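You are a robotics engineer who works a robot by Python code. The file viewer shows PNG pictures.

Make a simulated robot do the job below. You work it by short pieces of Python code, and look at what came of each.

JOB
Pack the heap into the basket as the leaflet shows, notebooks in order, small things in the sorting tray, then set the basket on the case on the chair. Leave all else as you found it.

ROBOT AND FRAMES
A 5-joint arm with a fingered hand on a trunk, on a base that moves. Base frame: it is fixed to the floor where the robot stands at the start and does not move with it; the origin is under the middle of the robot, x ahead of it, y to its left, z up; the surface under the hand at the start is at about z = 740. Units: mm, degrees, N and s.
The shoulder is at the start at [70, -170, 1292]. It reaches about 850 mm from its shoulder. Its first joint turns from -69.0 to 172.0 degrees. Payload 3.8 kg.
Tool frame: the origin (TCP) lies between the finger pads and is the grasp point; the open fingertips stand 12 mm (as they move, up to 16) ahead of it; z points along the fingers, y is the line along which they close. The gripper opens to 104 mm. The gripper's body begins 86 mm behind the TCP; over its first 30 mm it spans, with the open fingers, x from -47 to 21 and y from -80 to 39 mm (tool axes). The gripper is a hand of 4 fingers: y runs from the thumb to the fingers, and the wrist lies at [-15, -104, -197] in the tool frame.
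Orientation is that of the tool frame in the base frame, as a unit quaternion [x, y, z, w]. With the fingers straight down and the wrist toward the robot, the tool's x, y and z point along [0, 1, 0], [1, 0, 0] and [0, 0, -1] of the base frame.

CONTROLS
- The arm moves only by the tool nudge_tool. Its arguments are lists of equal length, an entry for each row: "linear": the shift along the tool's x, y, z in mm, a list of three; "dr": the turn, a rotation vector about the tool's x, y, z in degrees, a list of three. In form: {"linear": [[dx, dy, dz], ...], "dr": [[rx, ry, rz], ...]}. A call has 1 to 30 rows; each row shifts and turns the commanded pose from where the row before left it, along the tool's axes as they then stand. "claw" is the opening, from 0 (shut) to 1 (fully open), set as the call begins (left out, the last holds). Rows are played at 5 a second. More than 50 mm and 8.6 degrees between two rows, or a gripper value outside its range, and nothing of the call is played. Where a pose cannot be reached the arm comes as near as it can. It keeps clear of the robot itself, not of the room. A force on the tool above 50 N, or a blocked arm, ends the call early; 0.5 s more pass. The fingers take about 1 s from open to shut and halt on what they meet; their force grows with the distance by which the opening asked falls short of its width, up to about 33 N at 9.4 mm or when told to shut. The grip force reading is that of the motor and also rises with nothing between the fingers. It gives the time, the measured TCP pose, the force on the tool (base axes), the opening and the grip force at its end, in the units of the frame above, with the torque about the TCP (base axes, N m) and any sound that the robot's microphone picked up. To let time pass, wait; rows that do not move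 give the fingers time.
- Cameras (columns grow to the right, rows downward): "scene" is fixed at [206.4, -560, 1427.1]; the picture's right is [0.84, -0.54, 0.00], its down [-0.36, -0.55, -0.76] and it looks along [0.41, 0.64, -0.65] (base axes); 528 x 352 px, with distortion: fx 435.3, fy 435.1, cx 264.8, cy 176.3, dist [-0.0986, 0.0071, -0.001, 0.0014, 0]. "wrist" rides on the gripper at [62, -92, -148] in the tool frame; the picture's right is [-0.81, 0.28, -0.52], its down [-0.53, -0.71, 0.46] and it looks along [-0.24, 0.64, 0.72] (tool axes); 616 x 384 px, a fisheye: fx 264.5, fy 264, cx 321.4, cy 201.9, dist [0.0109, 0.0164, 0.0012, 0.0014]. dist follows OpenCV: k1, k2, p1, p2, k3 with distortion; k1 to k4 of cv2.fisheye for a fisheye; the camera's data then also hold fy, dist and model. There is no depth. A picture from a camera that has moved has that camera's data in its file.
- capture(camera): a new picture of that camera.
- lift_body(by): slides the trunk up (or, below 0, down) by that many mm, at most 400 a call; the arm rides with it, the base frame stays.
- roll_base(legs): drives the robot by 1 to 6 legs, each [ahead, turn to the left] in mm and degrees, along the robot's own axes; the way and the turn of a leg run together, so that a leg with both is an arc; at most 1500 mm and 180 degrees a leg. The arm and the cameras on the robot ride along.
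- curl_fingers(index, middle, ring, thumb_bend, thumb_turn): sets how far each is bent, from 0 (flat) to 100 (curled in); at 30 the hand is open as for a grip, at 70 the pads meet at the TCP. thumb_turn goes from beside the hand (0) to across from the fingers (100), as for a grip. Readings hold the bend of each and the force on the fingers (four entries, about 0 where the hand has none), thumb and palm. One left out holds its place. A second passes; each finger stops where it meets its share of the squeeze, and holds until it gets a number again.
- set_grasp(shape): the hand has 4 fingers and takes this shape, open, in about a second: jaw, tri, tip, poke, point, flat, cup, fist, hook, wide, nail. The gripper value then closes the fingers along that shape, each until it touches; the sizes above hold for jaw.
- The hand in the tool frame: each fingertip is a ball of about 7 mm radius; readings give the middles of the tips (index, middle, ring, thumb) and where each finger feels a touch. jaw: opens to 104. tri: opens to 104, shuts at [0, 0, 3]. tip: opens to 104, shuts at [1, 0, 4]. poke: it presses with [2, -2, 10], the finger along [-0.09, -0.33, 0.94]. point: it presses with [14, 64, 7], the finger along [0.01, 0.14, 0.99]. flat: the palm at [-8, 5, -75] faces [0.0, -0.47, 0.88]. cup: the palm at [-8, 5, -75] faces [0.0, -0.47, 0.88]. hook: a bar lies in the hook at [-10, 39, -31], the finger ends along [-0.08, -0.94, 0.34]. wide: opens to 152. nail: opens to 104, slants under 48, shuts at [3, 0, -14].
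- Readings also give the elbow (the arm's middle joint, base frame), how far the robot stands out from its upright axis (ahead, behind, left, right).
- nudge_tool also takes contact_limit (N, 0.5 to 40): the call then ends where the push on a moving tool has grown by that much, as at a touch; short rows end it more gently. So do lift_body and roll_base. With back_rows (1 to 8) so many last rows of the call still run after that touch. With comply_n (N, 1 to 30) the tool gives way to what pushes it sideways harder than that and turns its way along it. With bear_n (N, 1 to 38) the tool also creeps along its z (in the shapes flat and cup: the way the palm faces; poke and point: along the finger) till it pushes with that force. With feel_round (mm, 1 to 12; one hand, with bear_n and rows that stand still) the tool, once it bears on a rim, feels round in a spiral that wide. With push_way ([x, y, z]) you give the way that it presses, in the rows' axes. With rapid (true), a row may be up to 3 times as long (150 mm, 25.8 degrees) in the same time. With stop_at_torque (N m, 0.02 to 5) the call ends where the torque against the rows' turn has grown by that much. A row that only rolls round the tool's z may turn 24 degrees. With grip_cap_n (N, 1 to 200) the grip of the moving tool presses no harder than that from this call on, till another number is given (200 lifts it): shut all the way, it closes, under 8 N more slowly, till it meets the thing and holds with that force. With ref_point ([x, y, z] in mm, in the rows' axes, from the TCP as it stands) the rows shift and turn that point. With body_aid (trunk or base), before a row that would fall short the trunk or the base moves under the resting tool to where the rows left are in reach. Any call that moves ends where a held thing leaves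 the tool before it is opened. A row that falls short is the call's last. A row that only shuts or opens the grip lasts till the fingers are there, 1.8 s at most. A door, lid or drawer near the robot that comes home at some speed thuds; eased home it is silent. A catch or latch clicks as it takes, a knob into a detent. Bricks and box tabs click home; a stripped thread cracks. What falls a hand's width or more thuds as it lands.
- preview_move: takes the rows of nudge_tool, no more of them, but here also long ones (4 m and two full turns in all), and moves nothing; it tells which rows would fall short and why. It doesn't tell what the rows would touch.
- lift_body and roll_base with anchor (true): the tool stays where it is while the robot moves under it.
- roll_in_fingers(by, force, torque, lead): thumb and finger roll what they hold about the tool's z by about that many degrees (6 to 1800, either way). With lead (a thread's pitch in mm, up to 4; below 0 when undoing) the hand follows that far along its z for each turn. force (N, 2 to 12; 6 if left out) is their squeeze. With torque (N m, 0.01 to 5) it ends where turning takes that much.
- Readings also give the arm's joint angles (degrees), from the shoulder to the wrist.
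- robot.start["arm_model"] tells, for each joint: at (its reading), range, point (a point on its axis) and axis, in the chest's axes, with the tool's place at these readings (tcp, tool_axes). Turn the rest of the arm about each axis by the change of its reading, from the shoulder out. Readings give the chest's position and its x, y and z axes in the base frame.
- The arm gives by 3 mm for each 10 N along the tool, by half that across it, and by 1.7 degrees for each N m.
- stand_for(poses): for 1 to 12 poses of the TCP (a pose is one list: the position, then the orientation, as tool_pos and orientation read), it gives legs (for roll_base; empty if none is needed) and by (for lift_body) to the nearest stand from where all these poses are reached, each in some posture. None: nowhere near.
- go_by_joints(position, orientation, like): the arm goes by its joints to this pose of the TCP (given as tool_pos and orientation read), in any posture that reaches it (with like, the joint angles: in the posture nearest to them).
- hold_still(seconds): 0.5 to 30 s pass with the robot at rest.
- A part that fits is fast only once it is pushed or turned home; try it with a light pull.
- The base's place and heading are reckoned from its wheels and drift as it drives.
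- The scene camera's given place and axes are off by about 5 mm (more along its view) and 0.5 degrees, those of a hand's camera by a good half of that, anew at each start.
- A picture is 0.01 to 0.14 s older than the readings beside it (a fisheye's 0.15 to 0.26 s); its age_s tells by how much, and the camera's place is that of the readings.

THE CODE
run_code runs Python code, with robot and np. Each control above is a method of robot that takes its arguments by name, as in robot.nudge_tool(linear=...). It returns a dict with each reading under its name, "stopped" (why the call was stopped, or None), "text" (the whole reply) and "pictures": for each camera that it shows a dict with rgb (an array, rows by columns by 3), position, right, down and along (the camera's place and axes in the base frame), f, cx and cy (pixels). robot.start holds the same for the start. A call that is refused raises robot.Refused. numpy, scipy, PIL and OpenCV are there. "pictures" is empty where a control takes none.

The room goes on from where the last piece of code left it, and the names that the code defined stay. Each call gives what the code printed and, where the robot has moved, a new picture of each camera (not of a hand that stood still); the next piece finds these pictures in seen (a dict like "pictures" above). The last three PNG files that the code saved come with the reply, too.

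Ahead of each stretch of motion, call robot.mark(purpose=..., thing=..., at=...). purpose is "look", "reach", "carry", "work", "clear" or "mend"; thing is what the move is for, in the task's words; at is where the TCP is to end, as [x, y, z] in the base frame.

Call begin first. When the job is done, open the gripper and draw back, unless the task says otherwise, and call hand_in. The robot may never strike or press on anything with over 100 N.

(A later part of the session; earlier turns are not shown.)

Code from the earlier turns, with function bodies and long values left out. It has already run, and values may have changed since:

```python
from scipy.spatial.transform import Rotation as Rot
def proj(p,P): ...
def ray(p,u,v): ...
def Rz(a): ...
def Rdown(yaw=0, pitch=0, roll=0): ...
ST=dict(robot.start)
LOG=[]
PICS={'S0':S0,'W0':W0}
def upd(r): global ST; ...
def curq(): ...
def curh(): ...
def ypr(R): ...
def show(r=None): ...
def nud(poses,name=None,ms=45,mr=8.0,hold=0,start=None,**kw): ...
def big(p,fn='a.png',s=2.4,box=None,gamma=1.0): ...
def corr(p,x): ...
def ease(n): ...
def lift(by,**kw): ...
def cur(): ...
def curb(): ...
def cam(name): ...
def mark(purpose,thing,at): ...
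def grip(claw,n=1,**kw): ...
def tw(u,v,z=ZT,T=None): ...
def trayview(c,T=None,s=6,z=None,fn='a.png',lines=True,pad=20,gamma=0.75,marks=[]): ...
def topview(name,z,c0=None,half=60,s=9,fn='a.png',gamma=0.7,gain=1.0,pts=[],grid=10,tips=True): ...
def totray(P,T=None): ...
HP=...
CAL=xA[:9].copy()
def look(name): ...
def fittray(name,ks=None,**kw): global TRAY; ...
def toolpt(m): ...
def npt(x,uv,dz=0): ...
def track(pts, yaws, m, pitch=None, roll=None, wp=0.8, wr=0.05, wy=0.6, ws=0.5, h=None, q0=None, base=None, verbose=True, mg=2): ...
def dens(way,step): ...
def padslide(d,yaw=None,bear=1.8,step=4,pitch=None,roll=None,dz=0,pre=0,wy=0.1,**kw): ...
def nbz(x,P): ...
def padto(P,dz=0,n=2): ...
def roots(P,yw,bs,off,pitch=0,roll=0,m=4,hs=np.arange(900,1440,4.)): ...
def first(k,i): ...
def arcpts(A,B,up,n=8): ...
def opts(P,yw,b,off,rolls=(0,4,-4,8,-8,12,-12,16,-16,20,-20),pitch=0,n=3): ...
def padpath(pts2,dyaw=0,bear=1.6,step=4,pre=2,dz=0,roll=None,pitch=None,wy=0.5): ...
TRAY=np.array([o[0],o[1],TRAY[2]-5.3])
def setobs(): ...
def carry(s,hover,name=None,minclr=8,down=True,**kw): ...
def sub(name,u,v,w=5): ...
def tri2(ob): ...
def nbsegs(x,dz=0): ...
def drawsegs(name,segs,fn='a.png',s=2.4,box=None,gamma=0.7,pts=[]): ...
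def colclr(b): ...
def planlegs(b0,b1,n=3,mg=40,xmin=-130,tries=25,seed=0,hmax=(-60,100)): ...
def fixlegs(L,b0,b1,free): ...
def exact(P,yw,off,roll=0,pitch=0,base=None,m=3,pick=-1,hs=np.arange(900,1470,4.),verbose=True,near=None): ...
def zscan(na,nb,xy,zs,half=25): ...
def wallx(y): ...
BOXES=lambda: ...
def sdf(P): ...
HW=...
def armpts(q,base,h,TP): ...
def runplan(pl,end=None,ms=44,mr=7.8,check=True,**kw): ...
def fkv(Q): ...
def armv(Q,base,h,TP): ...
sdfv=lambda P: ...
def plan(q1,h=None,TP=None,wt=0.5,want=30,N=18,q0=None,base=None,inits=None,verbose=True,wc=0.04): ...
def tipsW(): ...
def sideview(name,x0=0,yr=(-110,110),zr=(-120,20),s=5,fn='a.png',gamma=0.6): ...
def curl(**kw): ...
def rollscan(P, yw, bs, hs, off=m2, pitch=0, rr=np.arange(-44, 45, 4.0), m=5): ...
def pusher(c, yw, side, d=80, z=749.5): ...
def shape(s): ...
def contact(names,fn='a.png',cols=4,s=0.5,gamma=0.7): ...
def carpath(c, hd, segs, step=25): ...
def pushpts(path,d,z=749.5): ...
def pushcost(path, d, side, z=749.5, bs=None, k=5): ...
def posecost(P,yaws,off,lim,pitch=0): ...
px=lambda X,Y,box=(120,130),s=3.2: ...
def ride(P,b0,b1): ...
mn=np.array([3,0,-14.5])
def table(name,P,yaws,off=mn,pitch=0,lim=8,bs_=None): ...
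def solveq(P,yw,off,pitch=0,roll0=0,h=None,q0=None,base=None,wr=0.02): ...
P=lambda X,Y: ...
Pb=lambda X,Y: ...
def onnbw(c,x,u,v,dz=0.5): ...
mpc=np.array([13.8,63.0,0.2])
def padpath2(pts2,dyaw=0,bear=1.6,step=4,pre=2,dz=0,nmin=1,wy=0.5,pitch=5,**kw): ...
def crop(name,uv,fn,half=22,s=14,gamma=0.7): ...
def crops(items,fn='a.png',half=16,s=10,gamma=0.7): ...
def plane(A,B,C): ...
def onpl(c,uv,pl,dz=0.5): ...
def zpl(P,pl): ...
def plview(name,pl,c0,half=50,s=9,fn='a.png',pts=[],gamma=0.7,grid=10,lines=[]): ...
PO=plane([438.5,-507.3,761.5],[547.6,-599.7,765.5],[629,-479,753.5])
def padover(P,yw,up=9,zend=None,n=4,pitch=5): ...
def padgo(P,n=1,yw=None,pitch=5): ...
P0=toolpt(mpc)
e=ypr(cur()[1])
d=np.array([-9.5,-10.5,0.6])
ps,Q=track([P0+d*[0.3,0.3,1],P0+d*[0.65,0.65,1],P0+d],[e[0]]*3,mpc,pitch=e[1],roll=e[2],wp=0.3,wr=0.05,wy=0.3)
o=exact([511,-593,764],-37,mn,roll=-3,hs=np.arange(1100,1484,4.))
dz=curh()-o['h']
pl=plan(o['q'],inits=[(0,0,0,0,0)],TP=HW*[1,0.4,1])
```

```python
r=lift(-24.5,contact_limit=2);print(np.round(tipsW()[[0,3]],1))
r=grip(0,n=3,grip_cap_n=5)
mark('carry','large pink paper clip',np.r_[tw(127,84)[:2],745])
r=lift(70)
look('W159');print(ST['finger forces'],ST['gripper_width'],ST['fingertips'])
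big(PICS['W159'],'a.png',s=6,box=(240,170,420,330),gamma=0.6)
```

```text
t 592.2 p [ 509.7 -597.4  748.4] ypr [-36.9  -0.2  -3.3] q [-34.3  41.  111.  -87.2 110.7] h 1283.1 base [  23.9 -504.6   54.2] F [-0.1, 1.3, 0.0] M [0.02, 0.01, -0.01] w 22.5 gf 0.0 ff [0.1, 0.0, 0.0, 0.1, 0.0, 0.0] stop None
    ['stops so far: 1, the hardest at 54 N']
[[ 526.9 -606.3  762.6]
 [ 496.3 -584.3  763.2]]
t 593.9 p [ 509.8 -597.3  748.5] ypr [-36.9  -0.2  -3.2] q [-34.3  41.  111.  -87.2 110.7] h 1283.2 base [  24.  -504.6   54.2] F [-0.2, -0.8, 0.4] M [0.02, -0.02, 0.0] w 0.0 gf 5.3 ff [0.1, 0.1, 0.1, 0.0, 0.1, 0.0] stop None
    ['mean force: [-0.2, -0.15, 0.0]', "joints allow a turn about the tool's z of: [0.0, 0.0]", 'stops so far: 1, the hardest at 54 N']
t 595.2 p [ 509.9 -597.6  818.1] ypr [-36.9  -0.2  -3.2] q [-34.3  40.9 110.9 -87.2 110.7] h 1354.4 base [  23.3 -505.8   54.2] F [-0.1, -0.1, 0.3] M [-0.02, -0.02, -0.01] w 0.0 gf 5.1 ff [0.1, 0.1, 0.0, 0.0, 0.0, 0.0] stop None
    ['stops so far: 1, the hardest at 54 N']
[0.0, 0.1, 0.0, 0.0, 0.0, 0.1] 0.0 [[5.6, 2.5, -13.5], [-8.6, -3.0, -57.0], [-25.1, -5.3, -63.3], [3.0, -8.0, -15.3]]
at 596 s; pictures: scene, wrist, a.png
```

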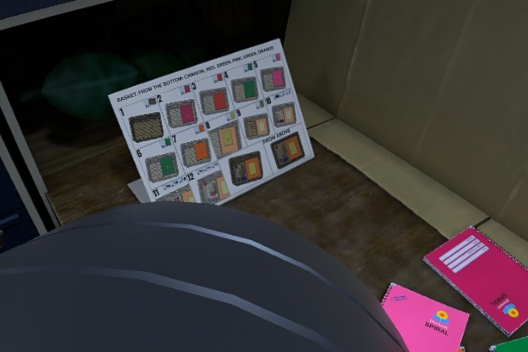

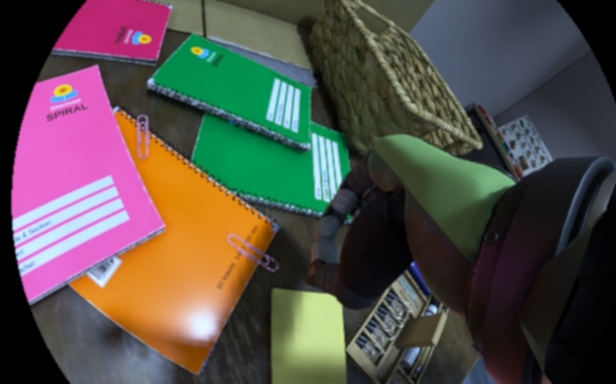

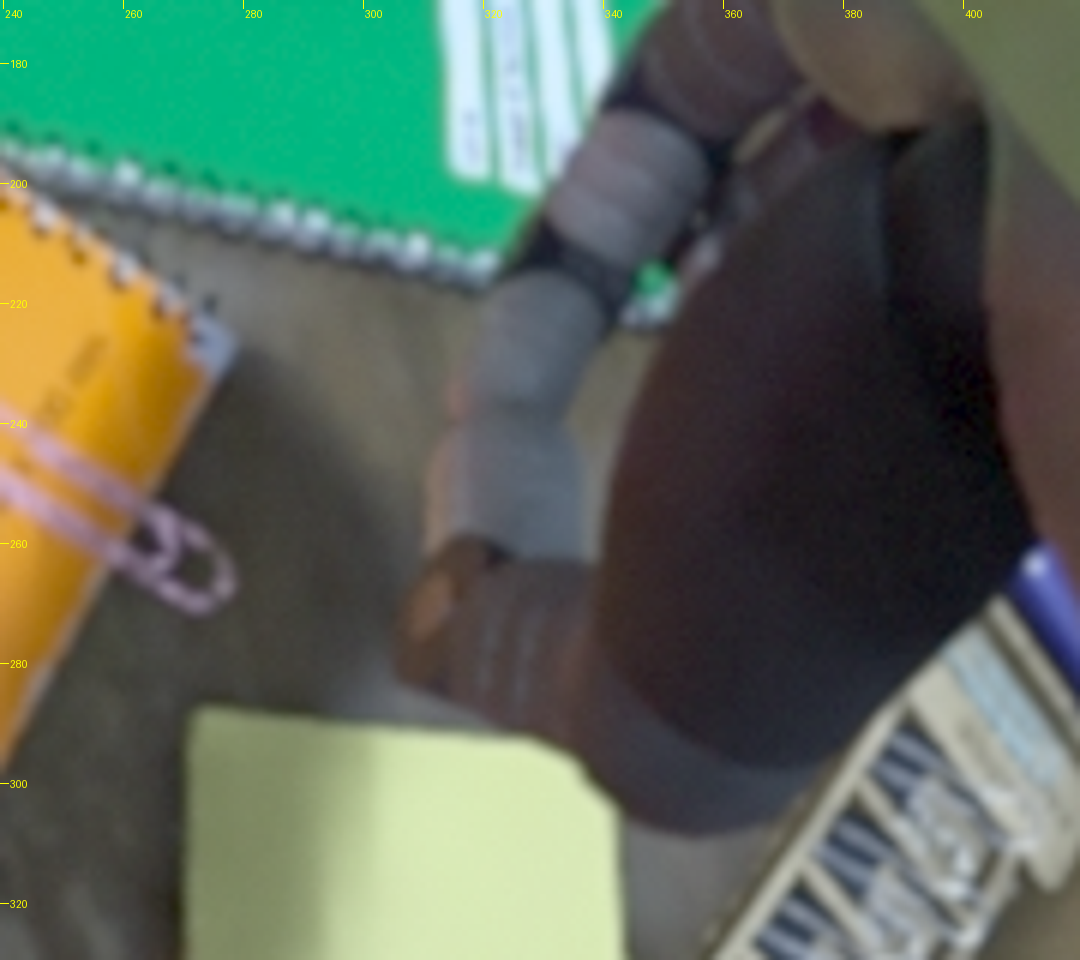

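```python
plview('W159',PO,(520,-583),half=35,s=12,fn='a.png')
it=[('W158',tuple(proj(cam('W158'),[545.5,-601.5,765.5]))),('W159',tuple(proj(cam('W159'),[545.5,-601.5,765.5]))),('W147',(264.2,365.3)),('W155',tuple(proj(cam('W155'),[547,-600,765.5])))]
crops(it,'b.png');print(it)
for i in range(len(LOG)-140,len(LOG)-95):
    r=LOG[i]
    if r['shape'] in('nail','tip'):
        t=np.array(r['fingertips']);R=Rot.from_quat(r['orientation']).as_matrix();z=(np.array(r['tool_pos'])+t@R.T)[[0,3],2]
        print(i,r['clock'],r['shape'],np.round(r['tool_pos']),np.round(z,1),r['gripper_width'],r['finger forces'],r.get('touch'))
```

```text
[('W158', (np.float64(304.4872968089082), np.float64(206.00985276136956))), ('W159', (np.float64(278.9896652839276), np.float64(227.67555122963384))), ('W147', (264.2, 365.3)), ('W155', (np.float64(316.21204631527644), np.float64(298.6027097980009)))]
312 413.4 tip [ 758. -525.  794.] [798.8 783.5] 99.8 [0.0, 0.0, 0.1, 0.1, 0.0, 0.0] None
313 414.9 tip [ 830. -536.  780.] [777.5 775. ] 22.4 [0.0, 0.0, 0.0, 0.0, 0.0, 0.0] None
314 415.8 tip [ 830. -536.  771.] [768.6 767.5] 16.3 [0.0, 0.0, 0.0, 0.1, 0.0, 0.1] None
315 416.4 tip [ 830. -536.  771.] [768.2 767.1] 16.0 [0.1, 0.1, 0.0, 0.0, 0.1, 0.0] None
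316 417.2 tip [ 829. -538.  767.] [764.5 763.4] 16.0 [0.0, 0.1, 0.0, 0.1, 0.1, 0.0] None
317 418.8 tip [ 829. -538.  755.] [752.  750.9] 16.1 [0.2, 0.0, 0.0, 0.1, 0.4, 0.1] [None, None, None, [-6.3, -12.6, 5.1]]
318 419.3 tip [ 829. -538.  755.] [752.  750.9] 17.6 [0.4, 0.0, 0.1, 0.0, 0.4, 0.1] [[4.7, 15.5, 11.8], None, None, [-7.0, -12.6, 5.4]]
319 420.0 tip [ 832. -537.  756.] [753.6 751.5] 12.7 [2.2, 0.0, 0.0, 0.0, 0.1, 0.0] [[3.5, 17.2, 12.6], None, None, None]
320 421.7 tip [ 830. -535.  756.] [751.9 752.5] 0.2 [0.0, 0.0, 0.1, 0.0, 0.1, 0.0] None
321 422.6 tip [ 830. -537.  765.] [761.9 761.9] 0.2 [0.0, 0.1, 0.1, 0.1, 0.1, 0.1] None
322 423.9 tip [ 831. -537.  766.] [762.5 762. ] 16.8 [0.0, 0.0, 0.1, 0.0, 0.0, 0.0] None
323 424.4 tip [ 831. -537.  766.] [762.4 761.9] 16.8 [0.0, 0.0, 0.0, 0.1, 0.0, 0.0] None
324 425.3 tip [ 831. -538.  776.] [771.9 771.4] 16.8 [0.0, 0.1, 0.1, 0.0, 0.1, 0.0] None
325 426.2 nail [ 831. -538.  776.] [777.1 769.7] 97.7 [0.0, 0.0, 0.1, 0.0, 0.0, 0.1] None
326 429.1 nail [ 831. -538.  776.] [790.4 788.8] 17.3 [0.0, 0.0, 0.1, 0.0, 0.0, 0.0] None
327 429.6 nail [ 831. -538.  776.] [790.4 788.8] 17.3 [0.0, 0.1, 0.0, 0.0, 0.0, 0.1] None
328 430.3 nail [ 828. -538.  772.] [786.9 785.4] 17.3 [0.0, 0.1, 0.0, 0.1, 0.0, 0.1] None
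329 431.2 nail [ 829. -538.  750.] [764.7 763.2] 17.3 [0.1, 0.0, 0.0, 0.0, 0.1, 0.0] None
330 432.8 nail [ 830. -538.  738.] [752.4 750.9] 17.6 [1.2, 0.1, 0.0, 0.0, 0.0, 0.0] [[8.1, 11.0, -7.5], None, None, None]
331 433.3 nail [ 830. -537.  738.] [752.5 751. ] 17.6 [2.4, 0.0, 0.0, 0.1, 0.0, 0.0] [[6.9, 12.0, -7.3], None, None, None]
332 435.2 nail [ 830. -538.  736.] [751.5 751.3] 1.5 [5.1, 0.0, 0.1, 0.0, 2.4, 0.0] [[4.7, 2.6, -11.0], None, None, [3.8, -3.2, -14.4]]
333 436.2 nail [ 831. -537.  759.] [774.1 774.6] 0.0 [2.7, 0.0, 0.0, 0.1, 2.6, 0.0] [[3.1, -1.1, -15.1], None, None, [4.0, -1.8, -15.1]]
334 436.7 nail [ 831. -537.  760.] [774.4 774.9] 0.0 [3.1, 0.0, 0.0, 0.0, 3.0, 0.1] [[3.1, -1.7, -14.5], None, None, [4.4, -1.5, -14.8]]
335 438.8 nail [ 830. -538.  885.] [900.2 900.7] 0.0 [3.1, 0.1, 0.1, 0.0, 3.0, 0.1] [[3.4, -0.8, -14.1], None, None, [3.8, -1.8, -15.0]]
336 442.3 nail [ 368. -710.  775.] [789.1 789.6] 0.0 [6.0, 14.4, 0.0, 0.0, 3.5, 0.0] [[3.5, -1.3, -13.6], [-9.7, 24.5, -23.2], None, [4.2, -3.2, -15.4]]
337 442.8 nail [ 368. -710.  775.] [789.4 789.9] 0.0 [6.7, 14.6, 0.0, 0.0, 3.8, 0.0] [[3.7, -3.0, -14.2], [-9.6, 25.3, -22.8], None, [4.4, -3.5, -14.2]]
338 443.9 nail [ 363. -709.  798.] [811.9 813. ] 0.0 [4.1, 0.0, 0.0, 0.1, 4.1, 0.0] [[4.0, -1.2, -15.2], None, None, [3.7, -3.7, -15.2]]
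339 444.4 nail [ 363. -711.  798.] [812.  813.1] 0.0 [4.2, 0.0, 0.1, 0.0, 4.1, 0.0] [[4.2, -1.6, -15.4], None, None, [4.6, -2.5, -14.8]]
340 445.0 nail [ 364. -712.  810.] [823.7 824.8] 0.0 [4.3, 0.1, 0.1, 0.1, 4.2, 0.0] [[3.9, -2.6, -15.2], None, None, [4.1, -3.4, -14.6]]
341 445.8 nail [ 322. -714.  794.] [807.9 809. ] 0.0 [4.2, 0.1, 0.0, 0.0, 4.1, 0.0] [[3.9, -2.0, -14.7], None, None, [3.9, -2.8, -14.8]]
342 448.0 nail [ 321. -715.  768.] [781.6 782.8] 0.0 [4.3, 0.1, 0.0, 0.1, 4.2, 0.0] [[3.4, -1.8, -14.9], None, None, [3.8, -2.9, -14.7]]
343 448.5 nail [ 321. -715.  768.] [781.5 782.7] 0.0 [4.2, 0.0, 0.1, 0.0, 4.2, 0.0] [[3.8, -1.9, -14.4], None, None, [4.1, -3.4, -15.2]]
344 450.6 nail [ 321. -716.  747.] [760.6 761.4] 0.0 [3.9, 0.0, 0.1, 0.0, 3.8, 0.0] [[4.3, -1.1, -14.2], None, None, [4.2, -1.9, -13.3]]
345 452.2 nail [ 320. -716.  747.] [759.5 761.2] 12.8 [0.1, 0.1, 0.1, 0.1, 0.1, 0.0] None
346 453.6 nail [ 321. -715.  816.] [828.3 830. ] 12.7 [0.0, 0.0, 0.0, 0.1, 0.0, 0.0] None
347 454.1 nail [ 321. -715.  817.] [829.  830.7] 12.7 [0.1, 0.0, 0.1, 0.0, 0.1, 0.1] None
348 455.2 nail [ 320. -715.  853.] [864.9 866.7] 12.7 [0.0, 0.0, 0.0, 0.0, 0.1, 0.0] None
349 463.6 nail [ 487. -913.  850.] [862.7 864.4] 12.7 [0.0, 0.1, 0.0, 0.0, 0.1, 0.0] None
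350 464.1 nail [ 487. -913.  850.] [862.8 864.5] 12.7 [0.0, 0.0, 0.1, 0.1, 0.1, 0.0] None
351 465.1 nail [ 497. -907.  850.] [862.1 863.8] 12.7 [0.0, 0.1, 0.0, 0.1, 0.0, 0.0] None
352 468.9 nail [ 848. -914. 1177.] [1190.3 1192.2] 12.7 [0.0, 0.0, 0.1, 0.0, 0.1, 0.0] None
353 470.9 nail [ 848. -912. 1048.] [1061.3 1063.1] 12.7 [0.0, 0.1, 0.0, 0.0, 0.1, 0.0] None
354 471.4 nail [ 848. -913. 1048.] [1061.  1062.8] 12.7 [0.0, 0.1, 0.0, 0.1, 0.0, 0.0] None
at 596 s; pictures: a.png, b.png
```

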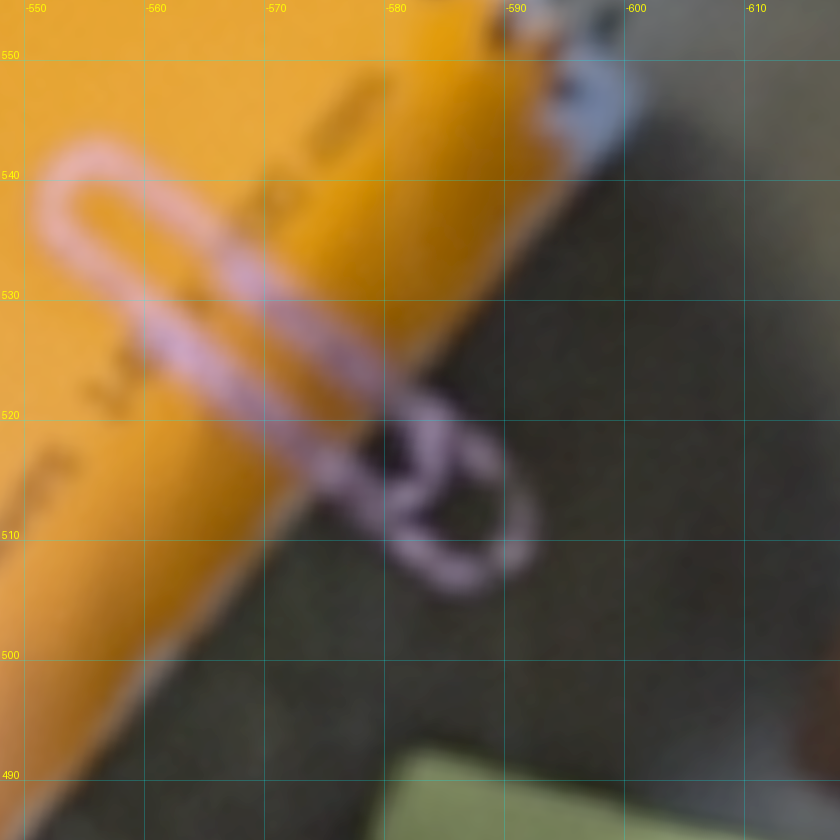

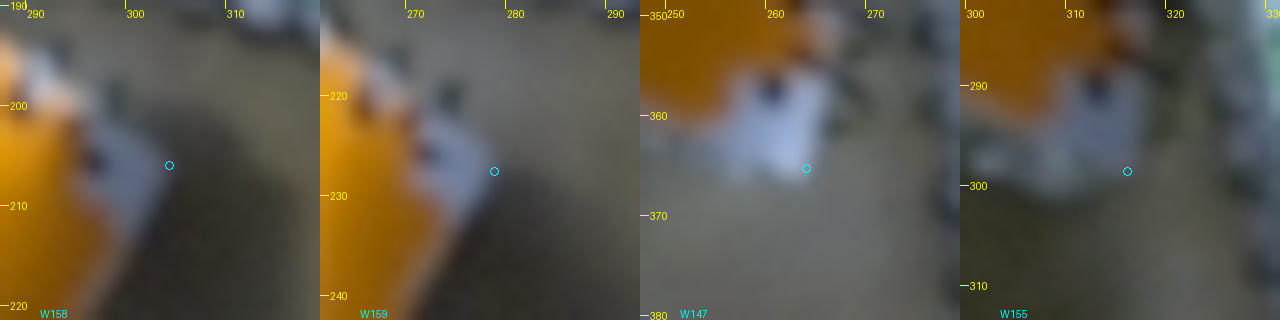

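```python
mark('mend','large pink paper clip',[511,-587,752])
def tipgo(P,yw=None,n=2,off=None,pitch=0,via=None,**kw):
    off=mn if off is None else off
    P0=toolpt(off);e=ypr(cur()[1]);P=np.array(P,float);yw=e[0] if yw is None else yw;t=np.array(ease(n));pts=P0+(P-P0)*t[:,None]
    ps,Q=track(pts,e[0]+(yw-e[0])*t,off,pitch=pitch,roll=e[2],wp=1,wr=0.03,wy=0.5,verbose=False);r=nud(ps,**kw);return r
mn=np.array([3.0,-0.7,-14.6])
r=tipgo([513.0,-584.8,toolpt(mn)[2]],yw=-40,claw=0.19)
r=lift(-(toolpt(mn)[2]-777))
look('W160');print(np.round(tipsW()[[0,3]],1))
plview('W160',PO,(515,-583),half=30,s=14,pts=list(tipsW()[[0,3]]),lines=[tipsW()[[0,3]]])
```

```text
t 596.5 p [ 510.9 -587.5  817.8] ypr [-40.1  -0.1  -4. ] q [-30.7  38.9 110.  -91.3 109.8] h 1353.1 base [  22.8 -505.9   54.2] F [0.3, 0.2, -0.1] M [0.01, 0.01, 0.02] w 18.0 gf 0.1 ff [0.0, 0.0, 0.0, 0.0, 0.0, 0.0] stop None
    ["joints allow a turn about the tool's z of: [0.0, -10.0]", 'stops so far: 1, the hardest at 54 N']
t 597.7 p [ 509.5 -587.5  763.6] ypr [-40.1  -0.1  -4.1] q [-30.9  39.  110.4 -91.4 110. ] h 1297.9 base [  23.5 -505.4   54.2] F [0.6, 0.3, -0.5] M [0.0, 0.01, 0.01] w 18.8 gf 0.1 ff [0.0, 0.0, 0.2, 0.0, 0.0, 0.1] stop None
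    ['stops so far: 1, the hardest at 54 N']
[[ 525.3 -595.4  777.1]
 [ 498.9 -573.2  778.2]]
at 598 s; pictures: scene, wrist, a.png
```

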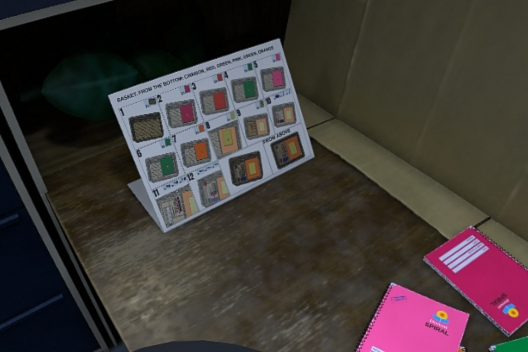

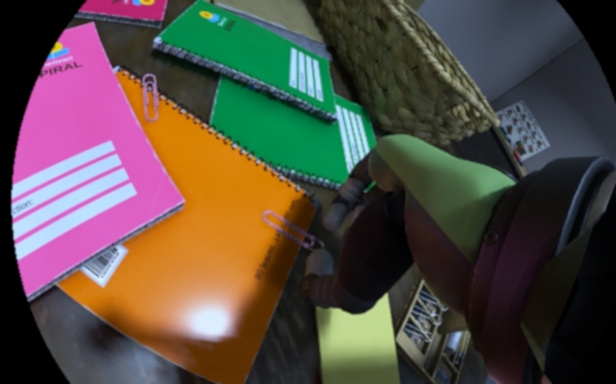

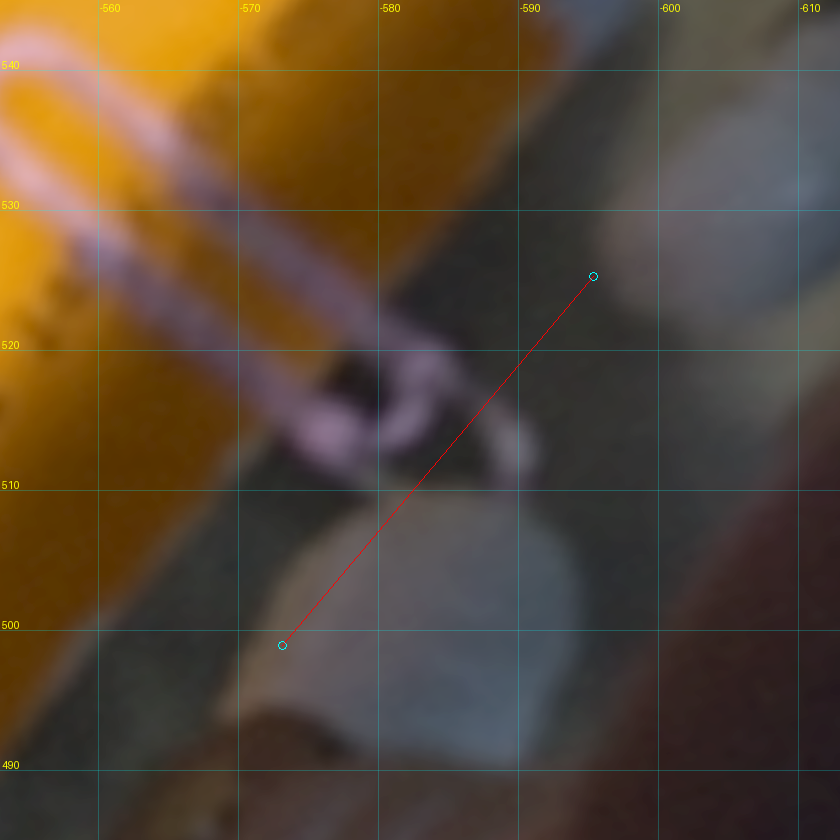

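```python
P0=toolpt(mn);r=tipgo(P0+[1.4,1.3,-4],n=1)
r=lift(767-toolpt(mn)[2],contact_limit=2);print(np.round(tipsW()[[0,3]],1))
r=grip(0,n=3,grip_cap_n=5);print(ST['touch'] if 'touch' in r else None,ST['fingertips'])
look('W161');big(PICS['W161'],'a.png',s=6,box=(240,170,420,330),gamma=0.6)
```

```text
t 598.7 p [ 512.8 -584.6  758.7] ypr [-40.1  -0.4  -4.6] q [-29.8  38.3 109.1 -91.3 108.7] h 1297.9 base [  23.8 -505.1   54.2] F [-0.5, -1.1, -0.2] M [0.02, 0.01, 0.02] w 18.8 gf 0.1 ff [0.0, 0.0, 0.0, 0.0, 0.1, 0.0] stop None
    ["joints allow a turn about the tool's z of: [0.0, -20.0]", 'stops so far: 1, the hardest at 54 N']
t 599.7 p [ 512.1 -585.9  752.8] ypr [-40.1  -0.4  -4.6] q [-29.8  38.3 108.8 -91.  108.7] h 1291.9 base [  22.4 -505.5   54.2] F [-1.0, -0.4, 0.3] M [-0.04, -0.01, 0.0] w 18.8 gf 0.1 ff [0.1, 0.0, 0.0, 0.0, 0.0, 0.1] stop None
    ['stops so far: 1, the hardest at 54 N']
[[ 528.  -593.9  766.5]
 [ 501.7 -571.6  767.7]]
t 601.2 p [ 512.1 -585.8  752.8] ypr [-40.1  -0.6  -4.5] q [-29.8  38.2 108.8 -91.  108.7] h 1292.1 base [  22.3 -505.5   54.2] F [0.1, -0.9, 0.0] M [-0.05, 0.0, 0.06] w 4.0 gf 5.2 ff [3.7, 0.1, 0.1, 0.1, 3.8, 0.0] stop None
    ['mean force: [-0.18, 0.19, 0.03]', 'touch: [[5.1, 2.5, -6.9], -, -, [4.9, -8.5, -7.6]]', "joints allow a turn about the tool's z of: [0.0, -30.0]", 'stops so far: 1, the hardest at 54 N']
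[[5.1, 2.5, -6.9], None, None, [4.9, -8.5, -7.6]] [[4.4, 8.0, -13.0], [-8.6, -4.0, -53.0], [-25.2, -7.3, -61.6], [2.5, -12.8, -15.1]]
at 602 s; pictures: scene, wrist, a.png
```

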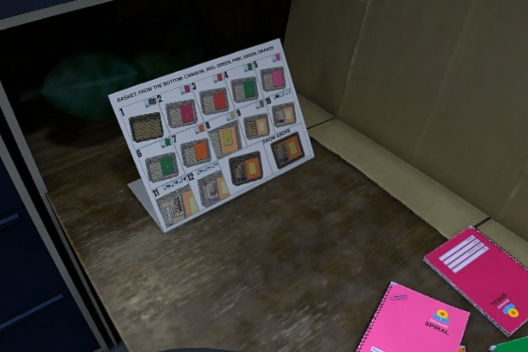

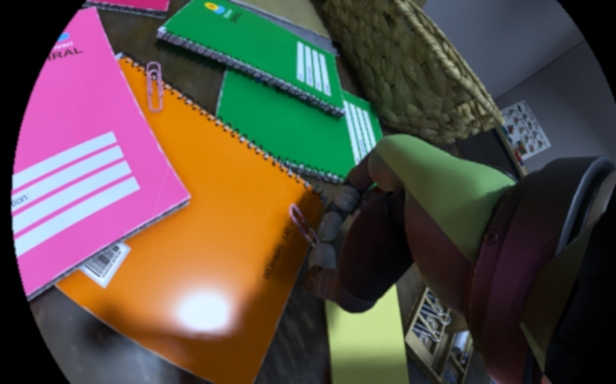

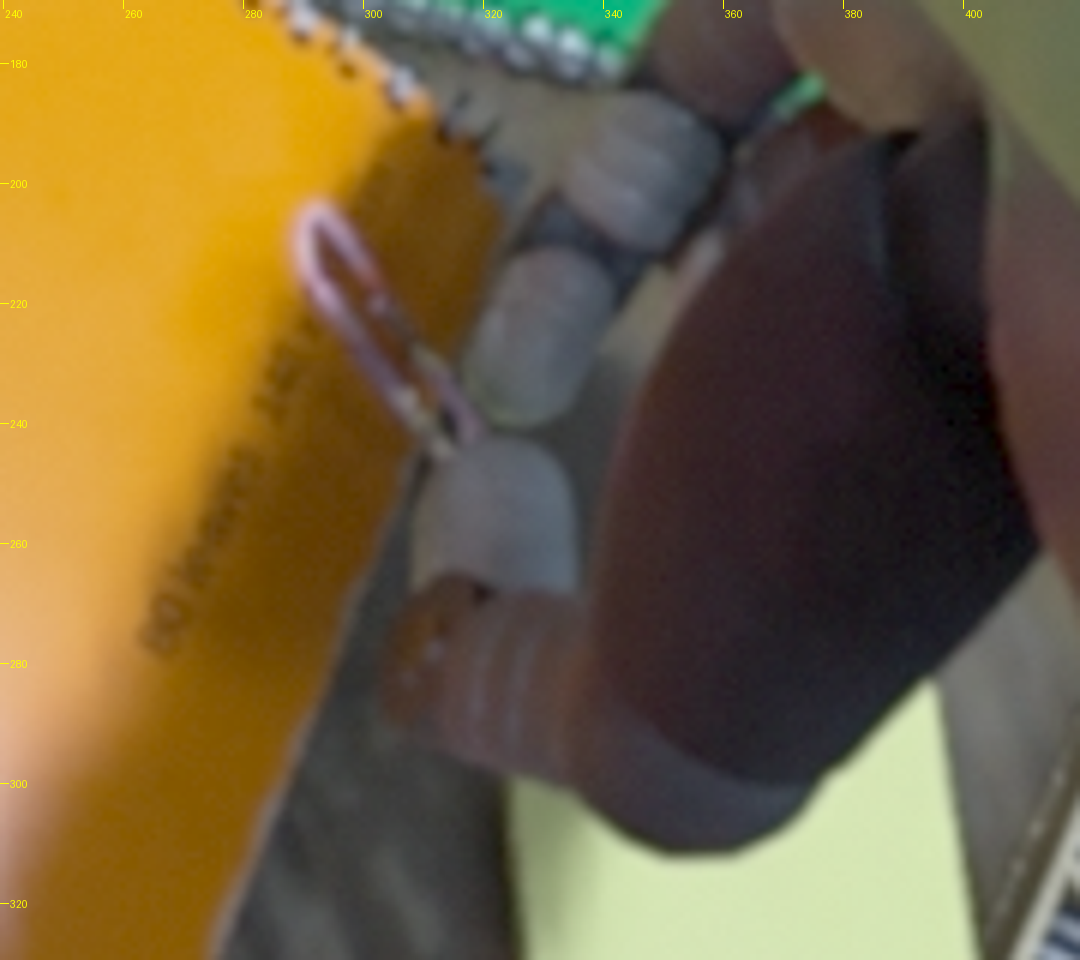

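```python
mark('carry','large pink paper clip',np.r_[tw(127,84)[:2],750])
r=lift(25)
look('W162');print(ST['finger forces'],ST['gripper_width'],ST.get('touch'));big(PICS['W162'],'a.png',s=6,box=(240,170,420,330),gamma=0.6)
```

```text
t 602.7 p [ 511.5 -585.3  778.5] ypr [-40.1  -0.4  -4.3] q [-29.8  38.3 108.9 -91.1 108.7] h 1317.7 base [  23.8 -504.6   54.2] F [-0.1, -0.1, -0.1] M [-0.01, 0.0, -0.01] w 3.8 gf 4.8 ff [3.8, 0.1, 0.0, 0.0, 3.9, 0.0] stop None
    ['touch: [[5.6, 3.5, -5.9], -, -, [5.3, -6.9, -7.0]]', 'stops so far: 1, the hardest at 54 N']
[3.7, 0.0, 0.1, 0.0, 3.8, 0.0] 3.8 [[4.5, 4.1, -7.1], None, None, [5.7, -7.2, -7.0]]
at 603 s; pictures: scene, wrist, a.png
```

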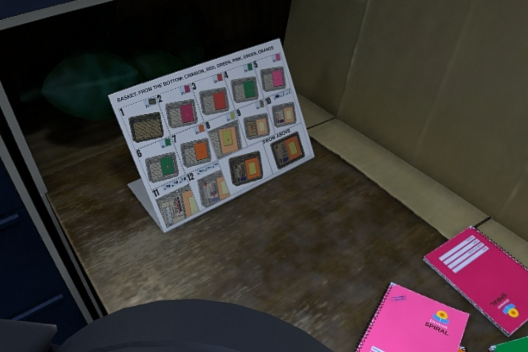

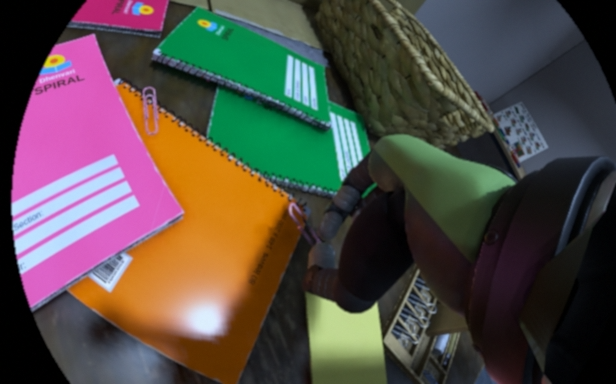

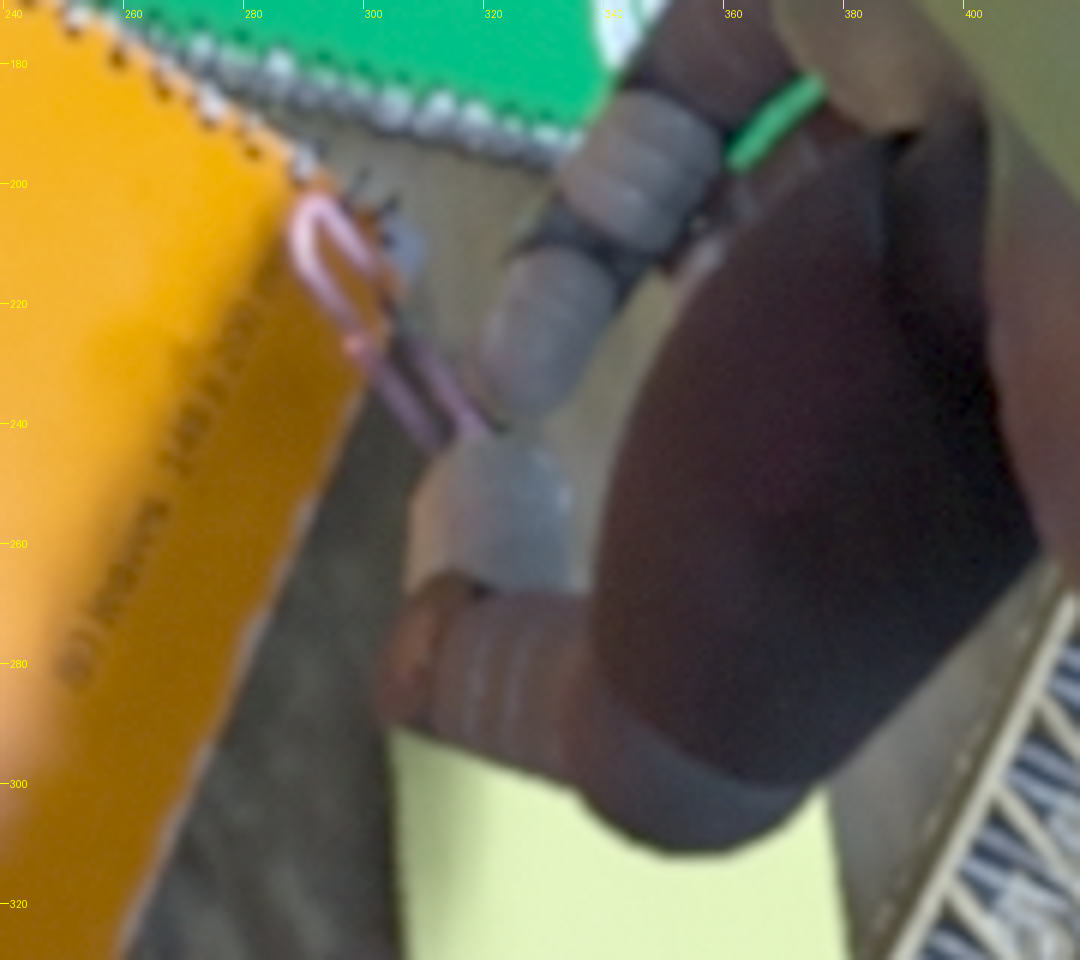

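```python
def intool(name,uv,axis=1,val=-1.5):
    c=corr(PICS[name],CAL);st=PICS[name]['st'];p=np.array(st['tool_pos']);R=Rot.from_quat(st['orientation']).as_matrix()
    o=R.T@(c['position']-p);d=R.T@ray(c,*uv);return o+d*(val-o[axis])/d[axis]
print(intool('W162',(291.5,201.5)),intool('W162',(315,242)))
print(TRAY);T0=TRAY.copy()
try: cc=fittray('W159')
except Exception as e: print(e)
trayview(cam('W159'),s=4.5);print(HP)
```

```text
[ 37.3  -1.5 -33.3] [  6.4  -1.5 -10.3]
[ 317.3 -700.1  -60.5]
too few 3
[[  10  -45   -7]
 [  -8  -45   -7]
 [  10   45   -7]
 [  -8   45   -7]
 [ -40   45  -30]
 [  20   60  -50]
 [ -47   60  -60]
 [ -40  -65  -70]
 [  20  -65  -70]
 [ -40  -80 -110]
 [  92  -92 -148]
 [  62 -122 -148]
 [  62  -92 -123]
 [  82  -72 -133]]
at 603 s; pictures: a.png
```

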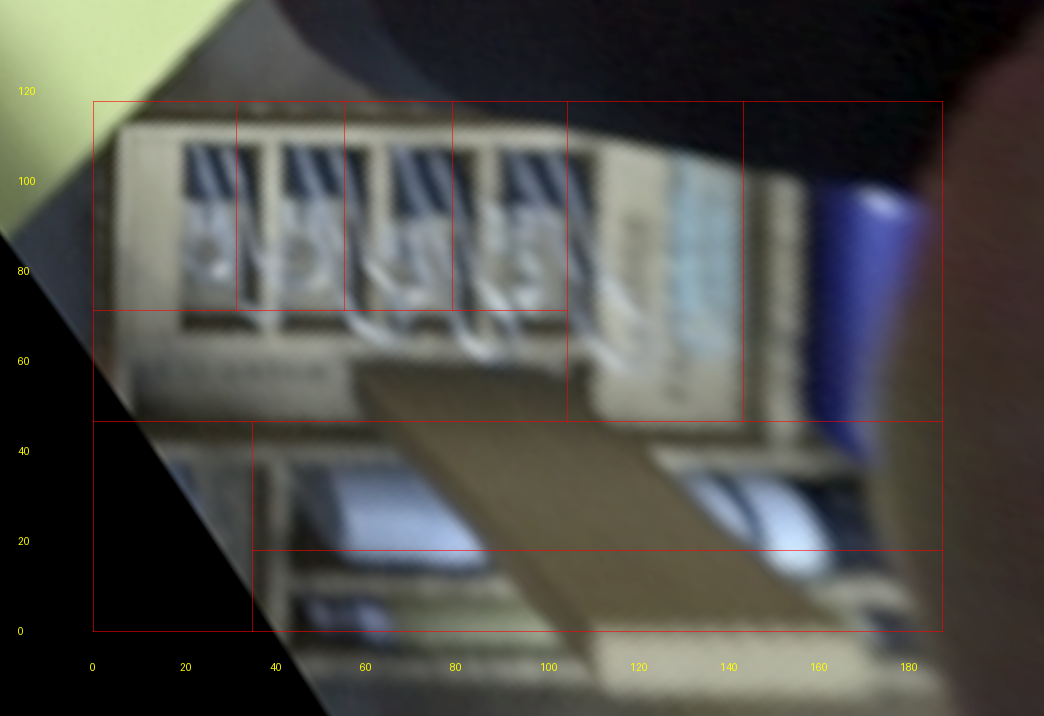

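```python
TRAY=np.r_[tw(6,-5)[:2],TRAY[2]];setobs()
mcl=np.array([18,-1.5,-18.])
for yw in (-60,-68):
  for ro in (-12,-20,-28): exact(np.r_[tw(127,82)[:2],761],yw,mcl,roll=ro,hs=np.arange(1200,1484,4.))
# hand model (nail / tip shape): spheres
HS_=np.array([[4,8,-14,7],[4,20,-26,8],[5,30,-45,9],[6,32,-65,10],[3,-12,-15,7],[3,-26,-28,9],[5,-34,-45,12],[8,-30,-65,20],[8,-25,-85,24],[-9,-4,-50,8],[-25,-7,-58,8],[-10,22,-33,9],[-26,20,-42,9],[-10,35,-55,10],[-28,33,-60,10]],float)
def tabclr(p,R,S=HS_):
    W=p+S[:,:3]@R.T;L=(W-[TRAY[0],TRAY[1],0])@Rz(TRAY[2]);out=[]
    for lo,hi in (([56.5,51,741],[100.5,61,799]),([10,70,741],[107,116,778]),([148,48,741],[190,116,765])):
        e=np.maximum(np.array(lo)-L,L-np.array(hi));d=np.linalg.norm(np.maximum(e,0),axis=1)+np.minimum(e.max(1),0)-S[:,3];out.append((round(d.min(),1),int(d.argmin())))
    return out
for yw in (-60,-68):
  for ro in (-12,-20,-28):
    R=Rdown(yw,0,ro);print(yw,ro,tabclr(np.r_[tw(128,82)[:2],761]-R@mcl,R))
```

```text
yaw -60 roll -12 pitch 0 h 1459 m 36 q [-30.  29.  60. -57. 119.]
-60 -12 [(np.float64(-0.2), 5), (np.float64(-8.2), 5), (np.float64(-1.3), 1)]
-60 -20 [(np.float64(1.6), 5), (np.float64(-10.1), 5), (np.float64(0.3), 1)]
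-60 -28 [(np.float64(3.6), 5), (np.float64(-10.1), 5), (np.float64(1.6), 1)]
-68 -12 [(np.float64(2.8), 5), (np.float64(-11.7), 5), (np.float64(-1.3), 1)]
-68 -20 [(np.float64(4.8), 5), (np.float64(-11.5), 5), (np.float64(0.3), 1)]
-68 -28 [(np.float64(6.9), 5), (np.float64(-10.1), 5), (np.float64(1.6), 1)]
at 603 s; pictures: none, as the robot has not moved
```

```python
def tabclr(p,R,S=HS_):
    W=p+S[:,:3]@R.T;L=(W-[TRAY[0],TRAY[1],0])@Rz(TRAY[2]);out=[]
    for lo,hi in (([56.5,51,741],[100.5,61,799]),([10,72,741],[104,116,769]),([148,48,741],[190,116,765])):
        e=np.maximum(np.array(lo)-L,L-np.array(hi));d=np.linalg.norm(np.maximum(e,0),axis=1)+np.minimum(e.max(1),0)-S[:,3];out.append(round(float(d.min()),1))
    return out
hs=np.arange(1300,1481,30.);print(hs)
Pc=np.r_[tw(128,83)[:2],771]
for yw in (-50,-58,-66):
    for pi in (-14,-7,0):
        ro,q=rollscan(Pc,yw,curb(),hs,off=mcl,pitch=pi,rr=np.arange(-32,20,4.))
        k=np.nanargmin(ro[0]) if np.isfinite(ro).any() else None
        if k is not None: R=Rdown(yw,pi,ro[0,k]);print(yw,pi,np.round(ro[0]),tabclr(Pc-R@mcl,R),np.round(q[0,k]))
```

```text
[1300. 1330. 1360. 1390. 1420. 1450. 1480.]
-50 -14 [nan nan nan  9. 10.  9.  9.] [-5.3, 9.2, -1.6] [-36.  30.  51. -18. 125.]
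-50 -7 [nan nan  3.  2.  0. -2. -5.] [-4.4, 9.1, 1.7] [-33.  29.  56. -38. 115.]
-50 0 [ nan  nan  -5.  -9. -14. -23.  nan] [0.4, 8.5, 4.2] [-30.  30.  64. -66. 104.]
-58 -14 [nan nan nan 11. 11. 11. 10.] [-6.5, 6.6, -1.9] [-35.  29.  53. -22. 133.]
-58 -7 [nan nan  7.  5.  4.  2. -1.] [-3.4, 6.9, 3.5] [-33.  29.  56. -39. 125.]
-58 0 [ nan  nan   0.  -3.  -6. -11. -17.] [1.3, 7.1, 4.8] [-25.  28.  53. -58. 111.]
-66 -14 [nan nan 14. 14. 13. 12. 11.] [-4.8, 4.2, -2.3] [-35.  28.  54. -26. 140.]
-66 -7 [nan nan 10.  9.  7.  5.  3.] [-1.4, 5.0, 2.6] [-33.  28.  56. -40. 134.]
-66 0 [nan  7.  5.  2. -1. -4. -8.] [2.1, 5.0, 5.6] [-27.  28.  55. -54. 124.]
at 603 s; pictures: none, as the robot has not moved
```

```python
Pc=np.r_[tw(131,85)[:2],772]
for yw,pi in ((-62,0),(-62,4),(-66,4),(-70,6)):
    ro,q=rollscan(Pc,yw,curb(),np.array([1440.]),off=mcl,pitch=pi,rr=np.arange(-32,20,4.));R=Rdown(yw,pi,ro[0,0]);print(yw,pi,ro,tabclr(Pc-R@mcl,R),np.round(q[0,0]))
q,p,R=solveq(Pc,-66,mcl,pitch=4,roll0=-10,h=1440,q0=[-27,28,55,-58,120]);print(tabclr(p,R))
r=lift(1476-curh())
pl=plan(q,inits=[(0,0,0,0,0)],TP=HP)
r=runplan(pl,end=(p+[0,0,curh()-1440],R))
look('W163');print(ST['finger forces'],ST['gripper_width'])
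try: cc=fittray('W163')
except Exception as e: print(e);cc=cam('W163')
trayview(cc,s=4.5,marks=[totray(toolpt(m))[:2] for m in (mcl,[-2,-1.5,-3],[37,-1.5,-33])])
```

```text
-62 0 [[-4.9]] [2.3, 5.4, 1.9] [-37.  32.  71. -58. 129.]
-62 4 [[-12.6]] [4.2, 5.4, 3.4] [-33.  31.  68. -67. 122.]
-66 4 [[-8.5]] [4.8, 4.4, 3.6] [-34.  31.  69. -66. 128.]
-70 6 [[-8.3]] [6.3, 3.4, 4.6] [-32.  30.  68. -69. 130.]
solveq q [-34.  31.  69. -66. 128.] ypr [-66.    4.   -8.5] err 0.0 m 32
[4.8, 4.4, 3.6]
t 604.8 p [ 511.3 -586.   854.4] ypr [-40.   -0.1  -4.5] q [-30.1  38.7 110.1 -92.2 109. ] h 1390.1 base [  23.9 -505.3   54.2] F [-0.1, -0.2, 0.2] M [0.01, 0.0, 0.01] w 0.0 gf 4.8 ff [0.1, 0.1, 0.0, 0.0, 0.0, 0.0] stop the held thing left the tool; the commanded pose is now the measured one
    ['stops so far: 1, the hardest at 54 N', 'stopped: the held thing left the tool; the commanded pose is now the measured one']
plan h 1390 clear -55 (ends 97 -62) arm 48 tilt 9.4 margin 22.8 cost [16] [(512, -585, 857, -39), (507, -609, 834, -43), (501, -635, 813, -47), (493, -661, 792, -50), (484, -687, 773, -54), (474, -713, 754, -57), (463, -739, 737, -60), (451, -765, 721, -63), (437, -791, 707, -65)]
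rows 7
t 606.9 p [ 447.8 -766.6  730.1] ypr [-64.9   4.1  -6.1] q [-35.4  32.1  76.4 -69.8 129.4] h 1390.6 base [  20.  -501.2   54.2] F [2.6, 5.3, 24.6] M [0.1, -0.12, -0.01] w 4.6 gf 4.9 ff [26.8, 0.1, 0.1, 0.1, 26.7, 0.0] stop stopped in row 7: the force on the tool passed its limit at 55 N (the readings are from after the stop); the commanded pose is now the measured one
    ['touch: [[6.8, 0.0, -12.8], -, -, [6.4, -7.4, -12.9]]', "joints allow a turn about the tool's z of: [0.0, 0.0]", 'stops so far: 2, the hardest at 55 N', 'stopped in row 7: the force on the tool passed its limit at 55 N (the readings are from after the stop); the commanded pose is now the measured one']
[18.3, 0.1, 0.0, 0.1, 16.6, 0.1] 0.4
too few 0
at 607 s; hardest force stop 55 N; pictures: scene, wrist, a.png
```

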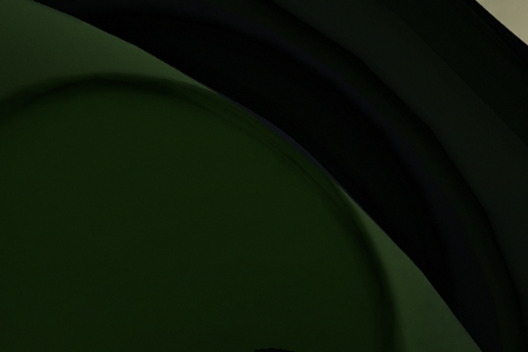

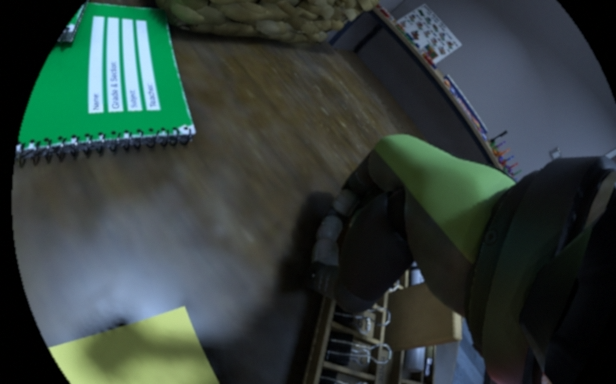

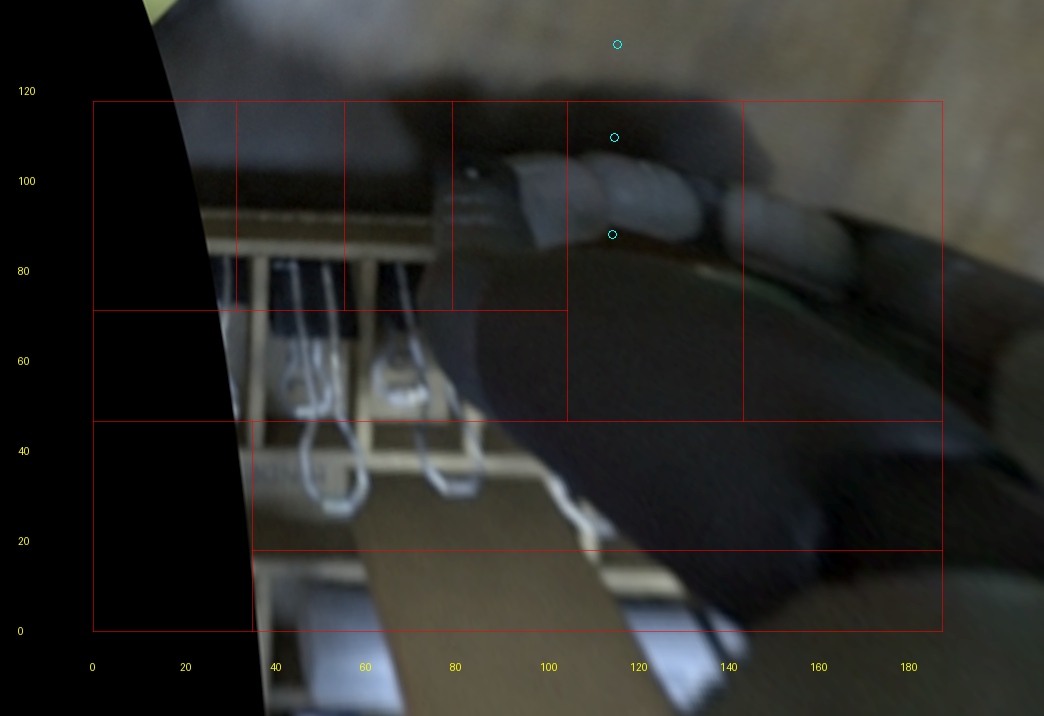

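```python
class Stop(Exception): pass
def guard(r,kw):
    s=r['stopped']
    if s and not ('as much as was asked' in s and 'contact_limit' in kw): raise Stop(s)
    if any(k.startswith('out of reach') for k in r): raise Stop('fell short')
    return r
_nud0=nud
def lift(by,**kw):
    r=upd(robot.lift_body(by=float(round(by,1)),**kw));show(r);return guard(r,kw)
def roll(legs,**kw):
    r=upd(robot.roll_base(legs=[[float(round(a,1)),float(round(b,2))] for a,b in legs],**kw));show(r);return guard(r,kw)
def nud(poses,**kw): return guard(_nud0(poses,**kw),kw)
_runplan0=runplan
def runplan(pl,end=None,minclr=0,**kw):
    if pl['mid']<minclr or pl['arm']<5 or abs(pl['h']-curh())>3: raise Stop('plan not clear')
    return _runplan0(pl,end=end,**kw)
def show(r=None):
    p,R=cur()
    print('t',ST['clock'],'p',p,'ypr',ypr(R),'q',curq(),'h',curh(),'base',curb(),'F',ST['force'],'w',ST['gripper_width'],'gf',ST['gripper_force'],'ff',ST['finger forces'],'STOP '+ST['stopped'] if ST['stopped'] else '')
    if r is not None:
        ex=[l for l in r['text'].split('\n') if l.split(':')[0] not in ('clock','tool_pos','orientation','force','moment','gripper_width','gripper_force','shape','bend','finger forces','fingertips','joint angles','elbow','trunk travel left (down, up)','robot x, y, heading','stands out','chest position','chest axes','stops so far','stopped',"joints allow a turn about the tool's z of")]
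        if ex: print('   ',ex)
mark('mend','sorting tray',[448,-766,820])
r=lift(90)
look('W164');topview('W164',745,c0=(470,-680),half=170,s=3,tips=False,grid=20);big(PICS['W164'],'b.png',s=2,gamma=0.6)
```

```text
t 609.0 p [ 454.  -767.2  815.4] ypr [-64.5   3.8  -6.7] q [-34.4  32.   74.8 -69.3 128.2] h 1482.1 base [  24.8 -505.5   54.3] F [0.2, 0.3, -0.3] w 0.0 gf 5.0 ff [0.1, 0.0, 0.0, 0.1, 0.1, 0.1]
at 610 s; pictures: scene, wrist, a.png, b.png
```

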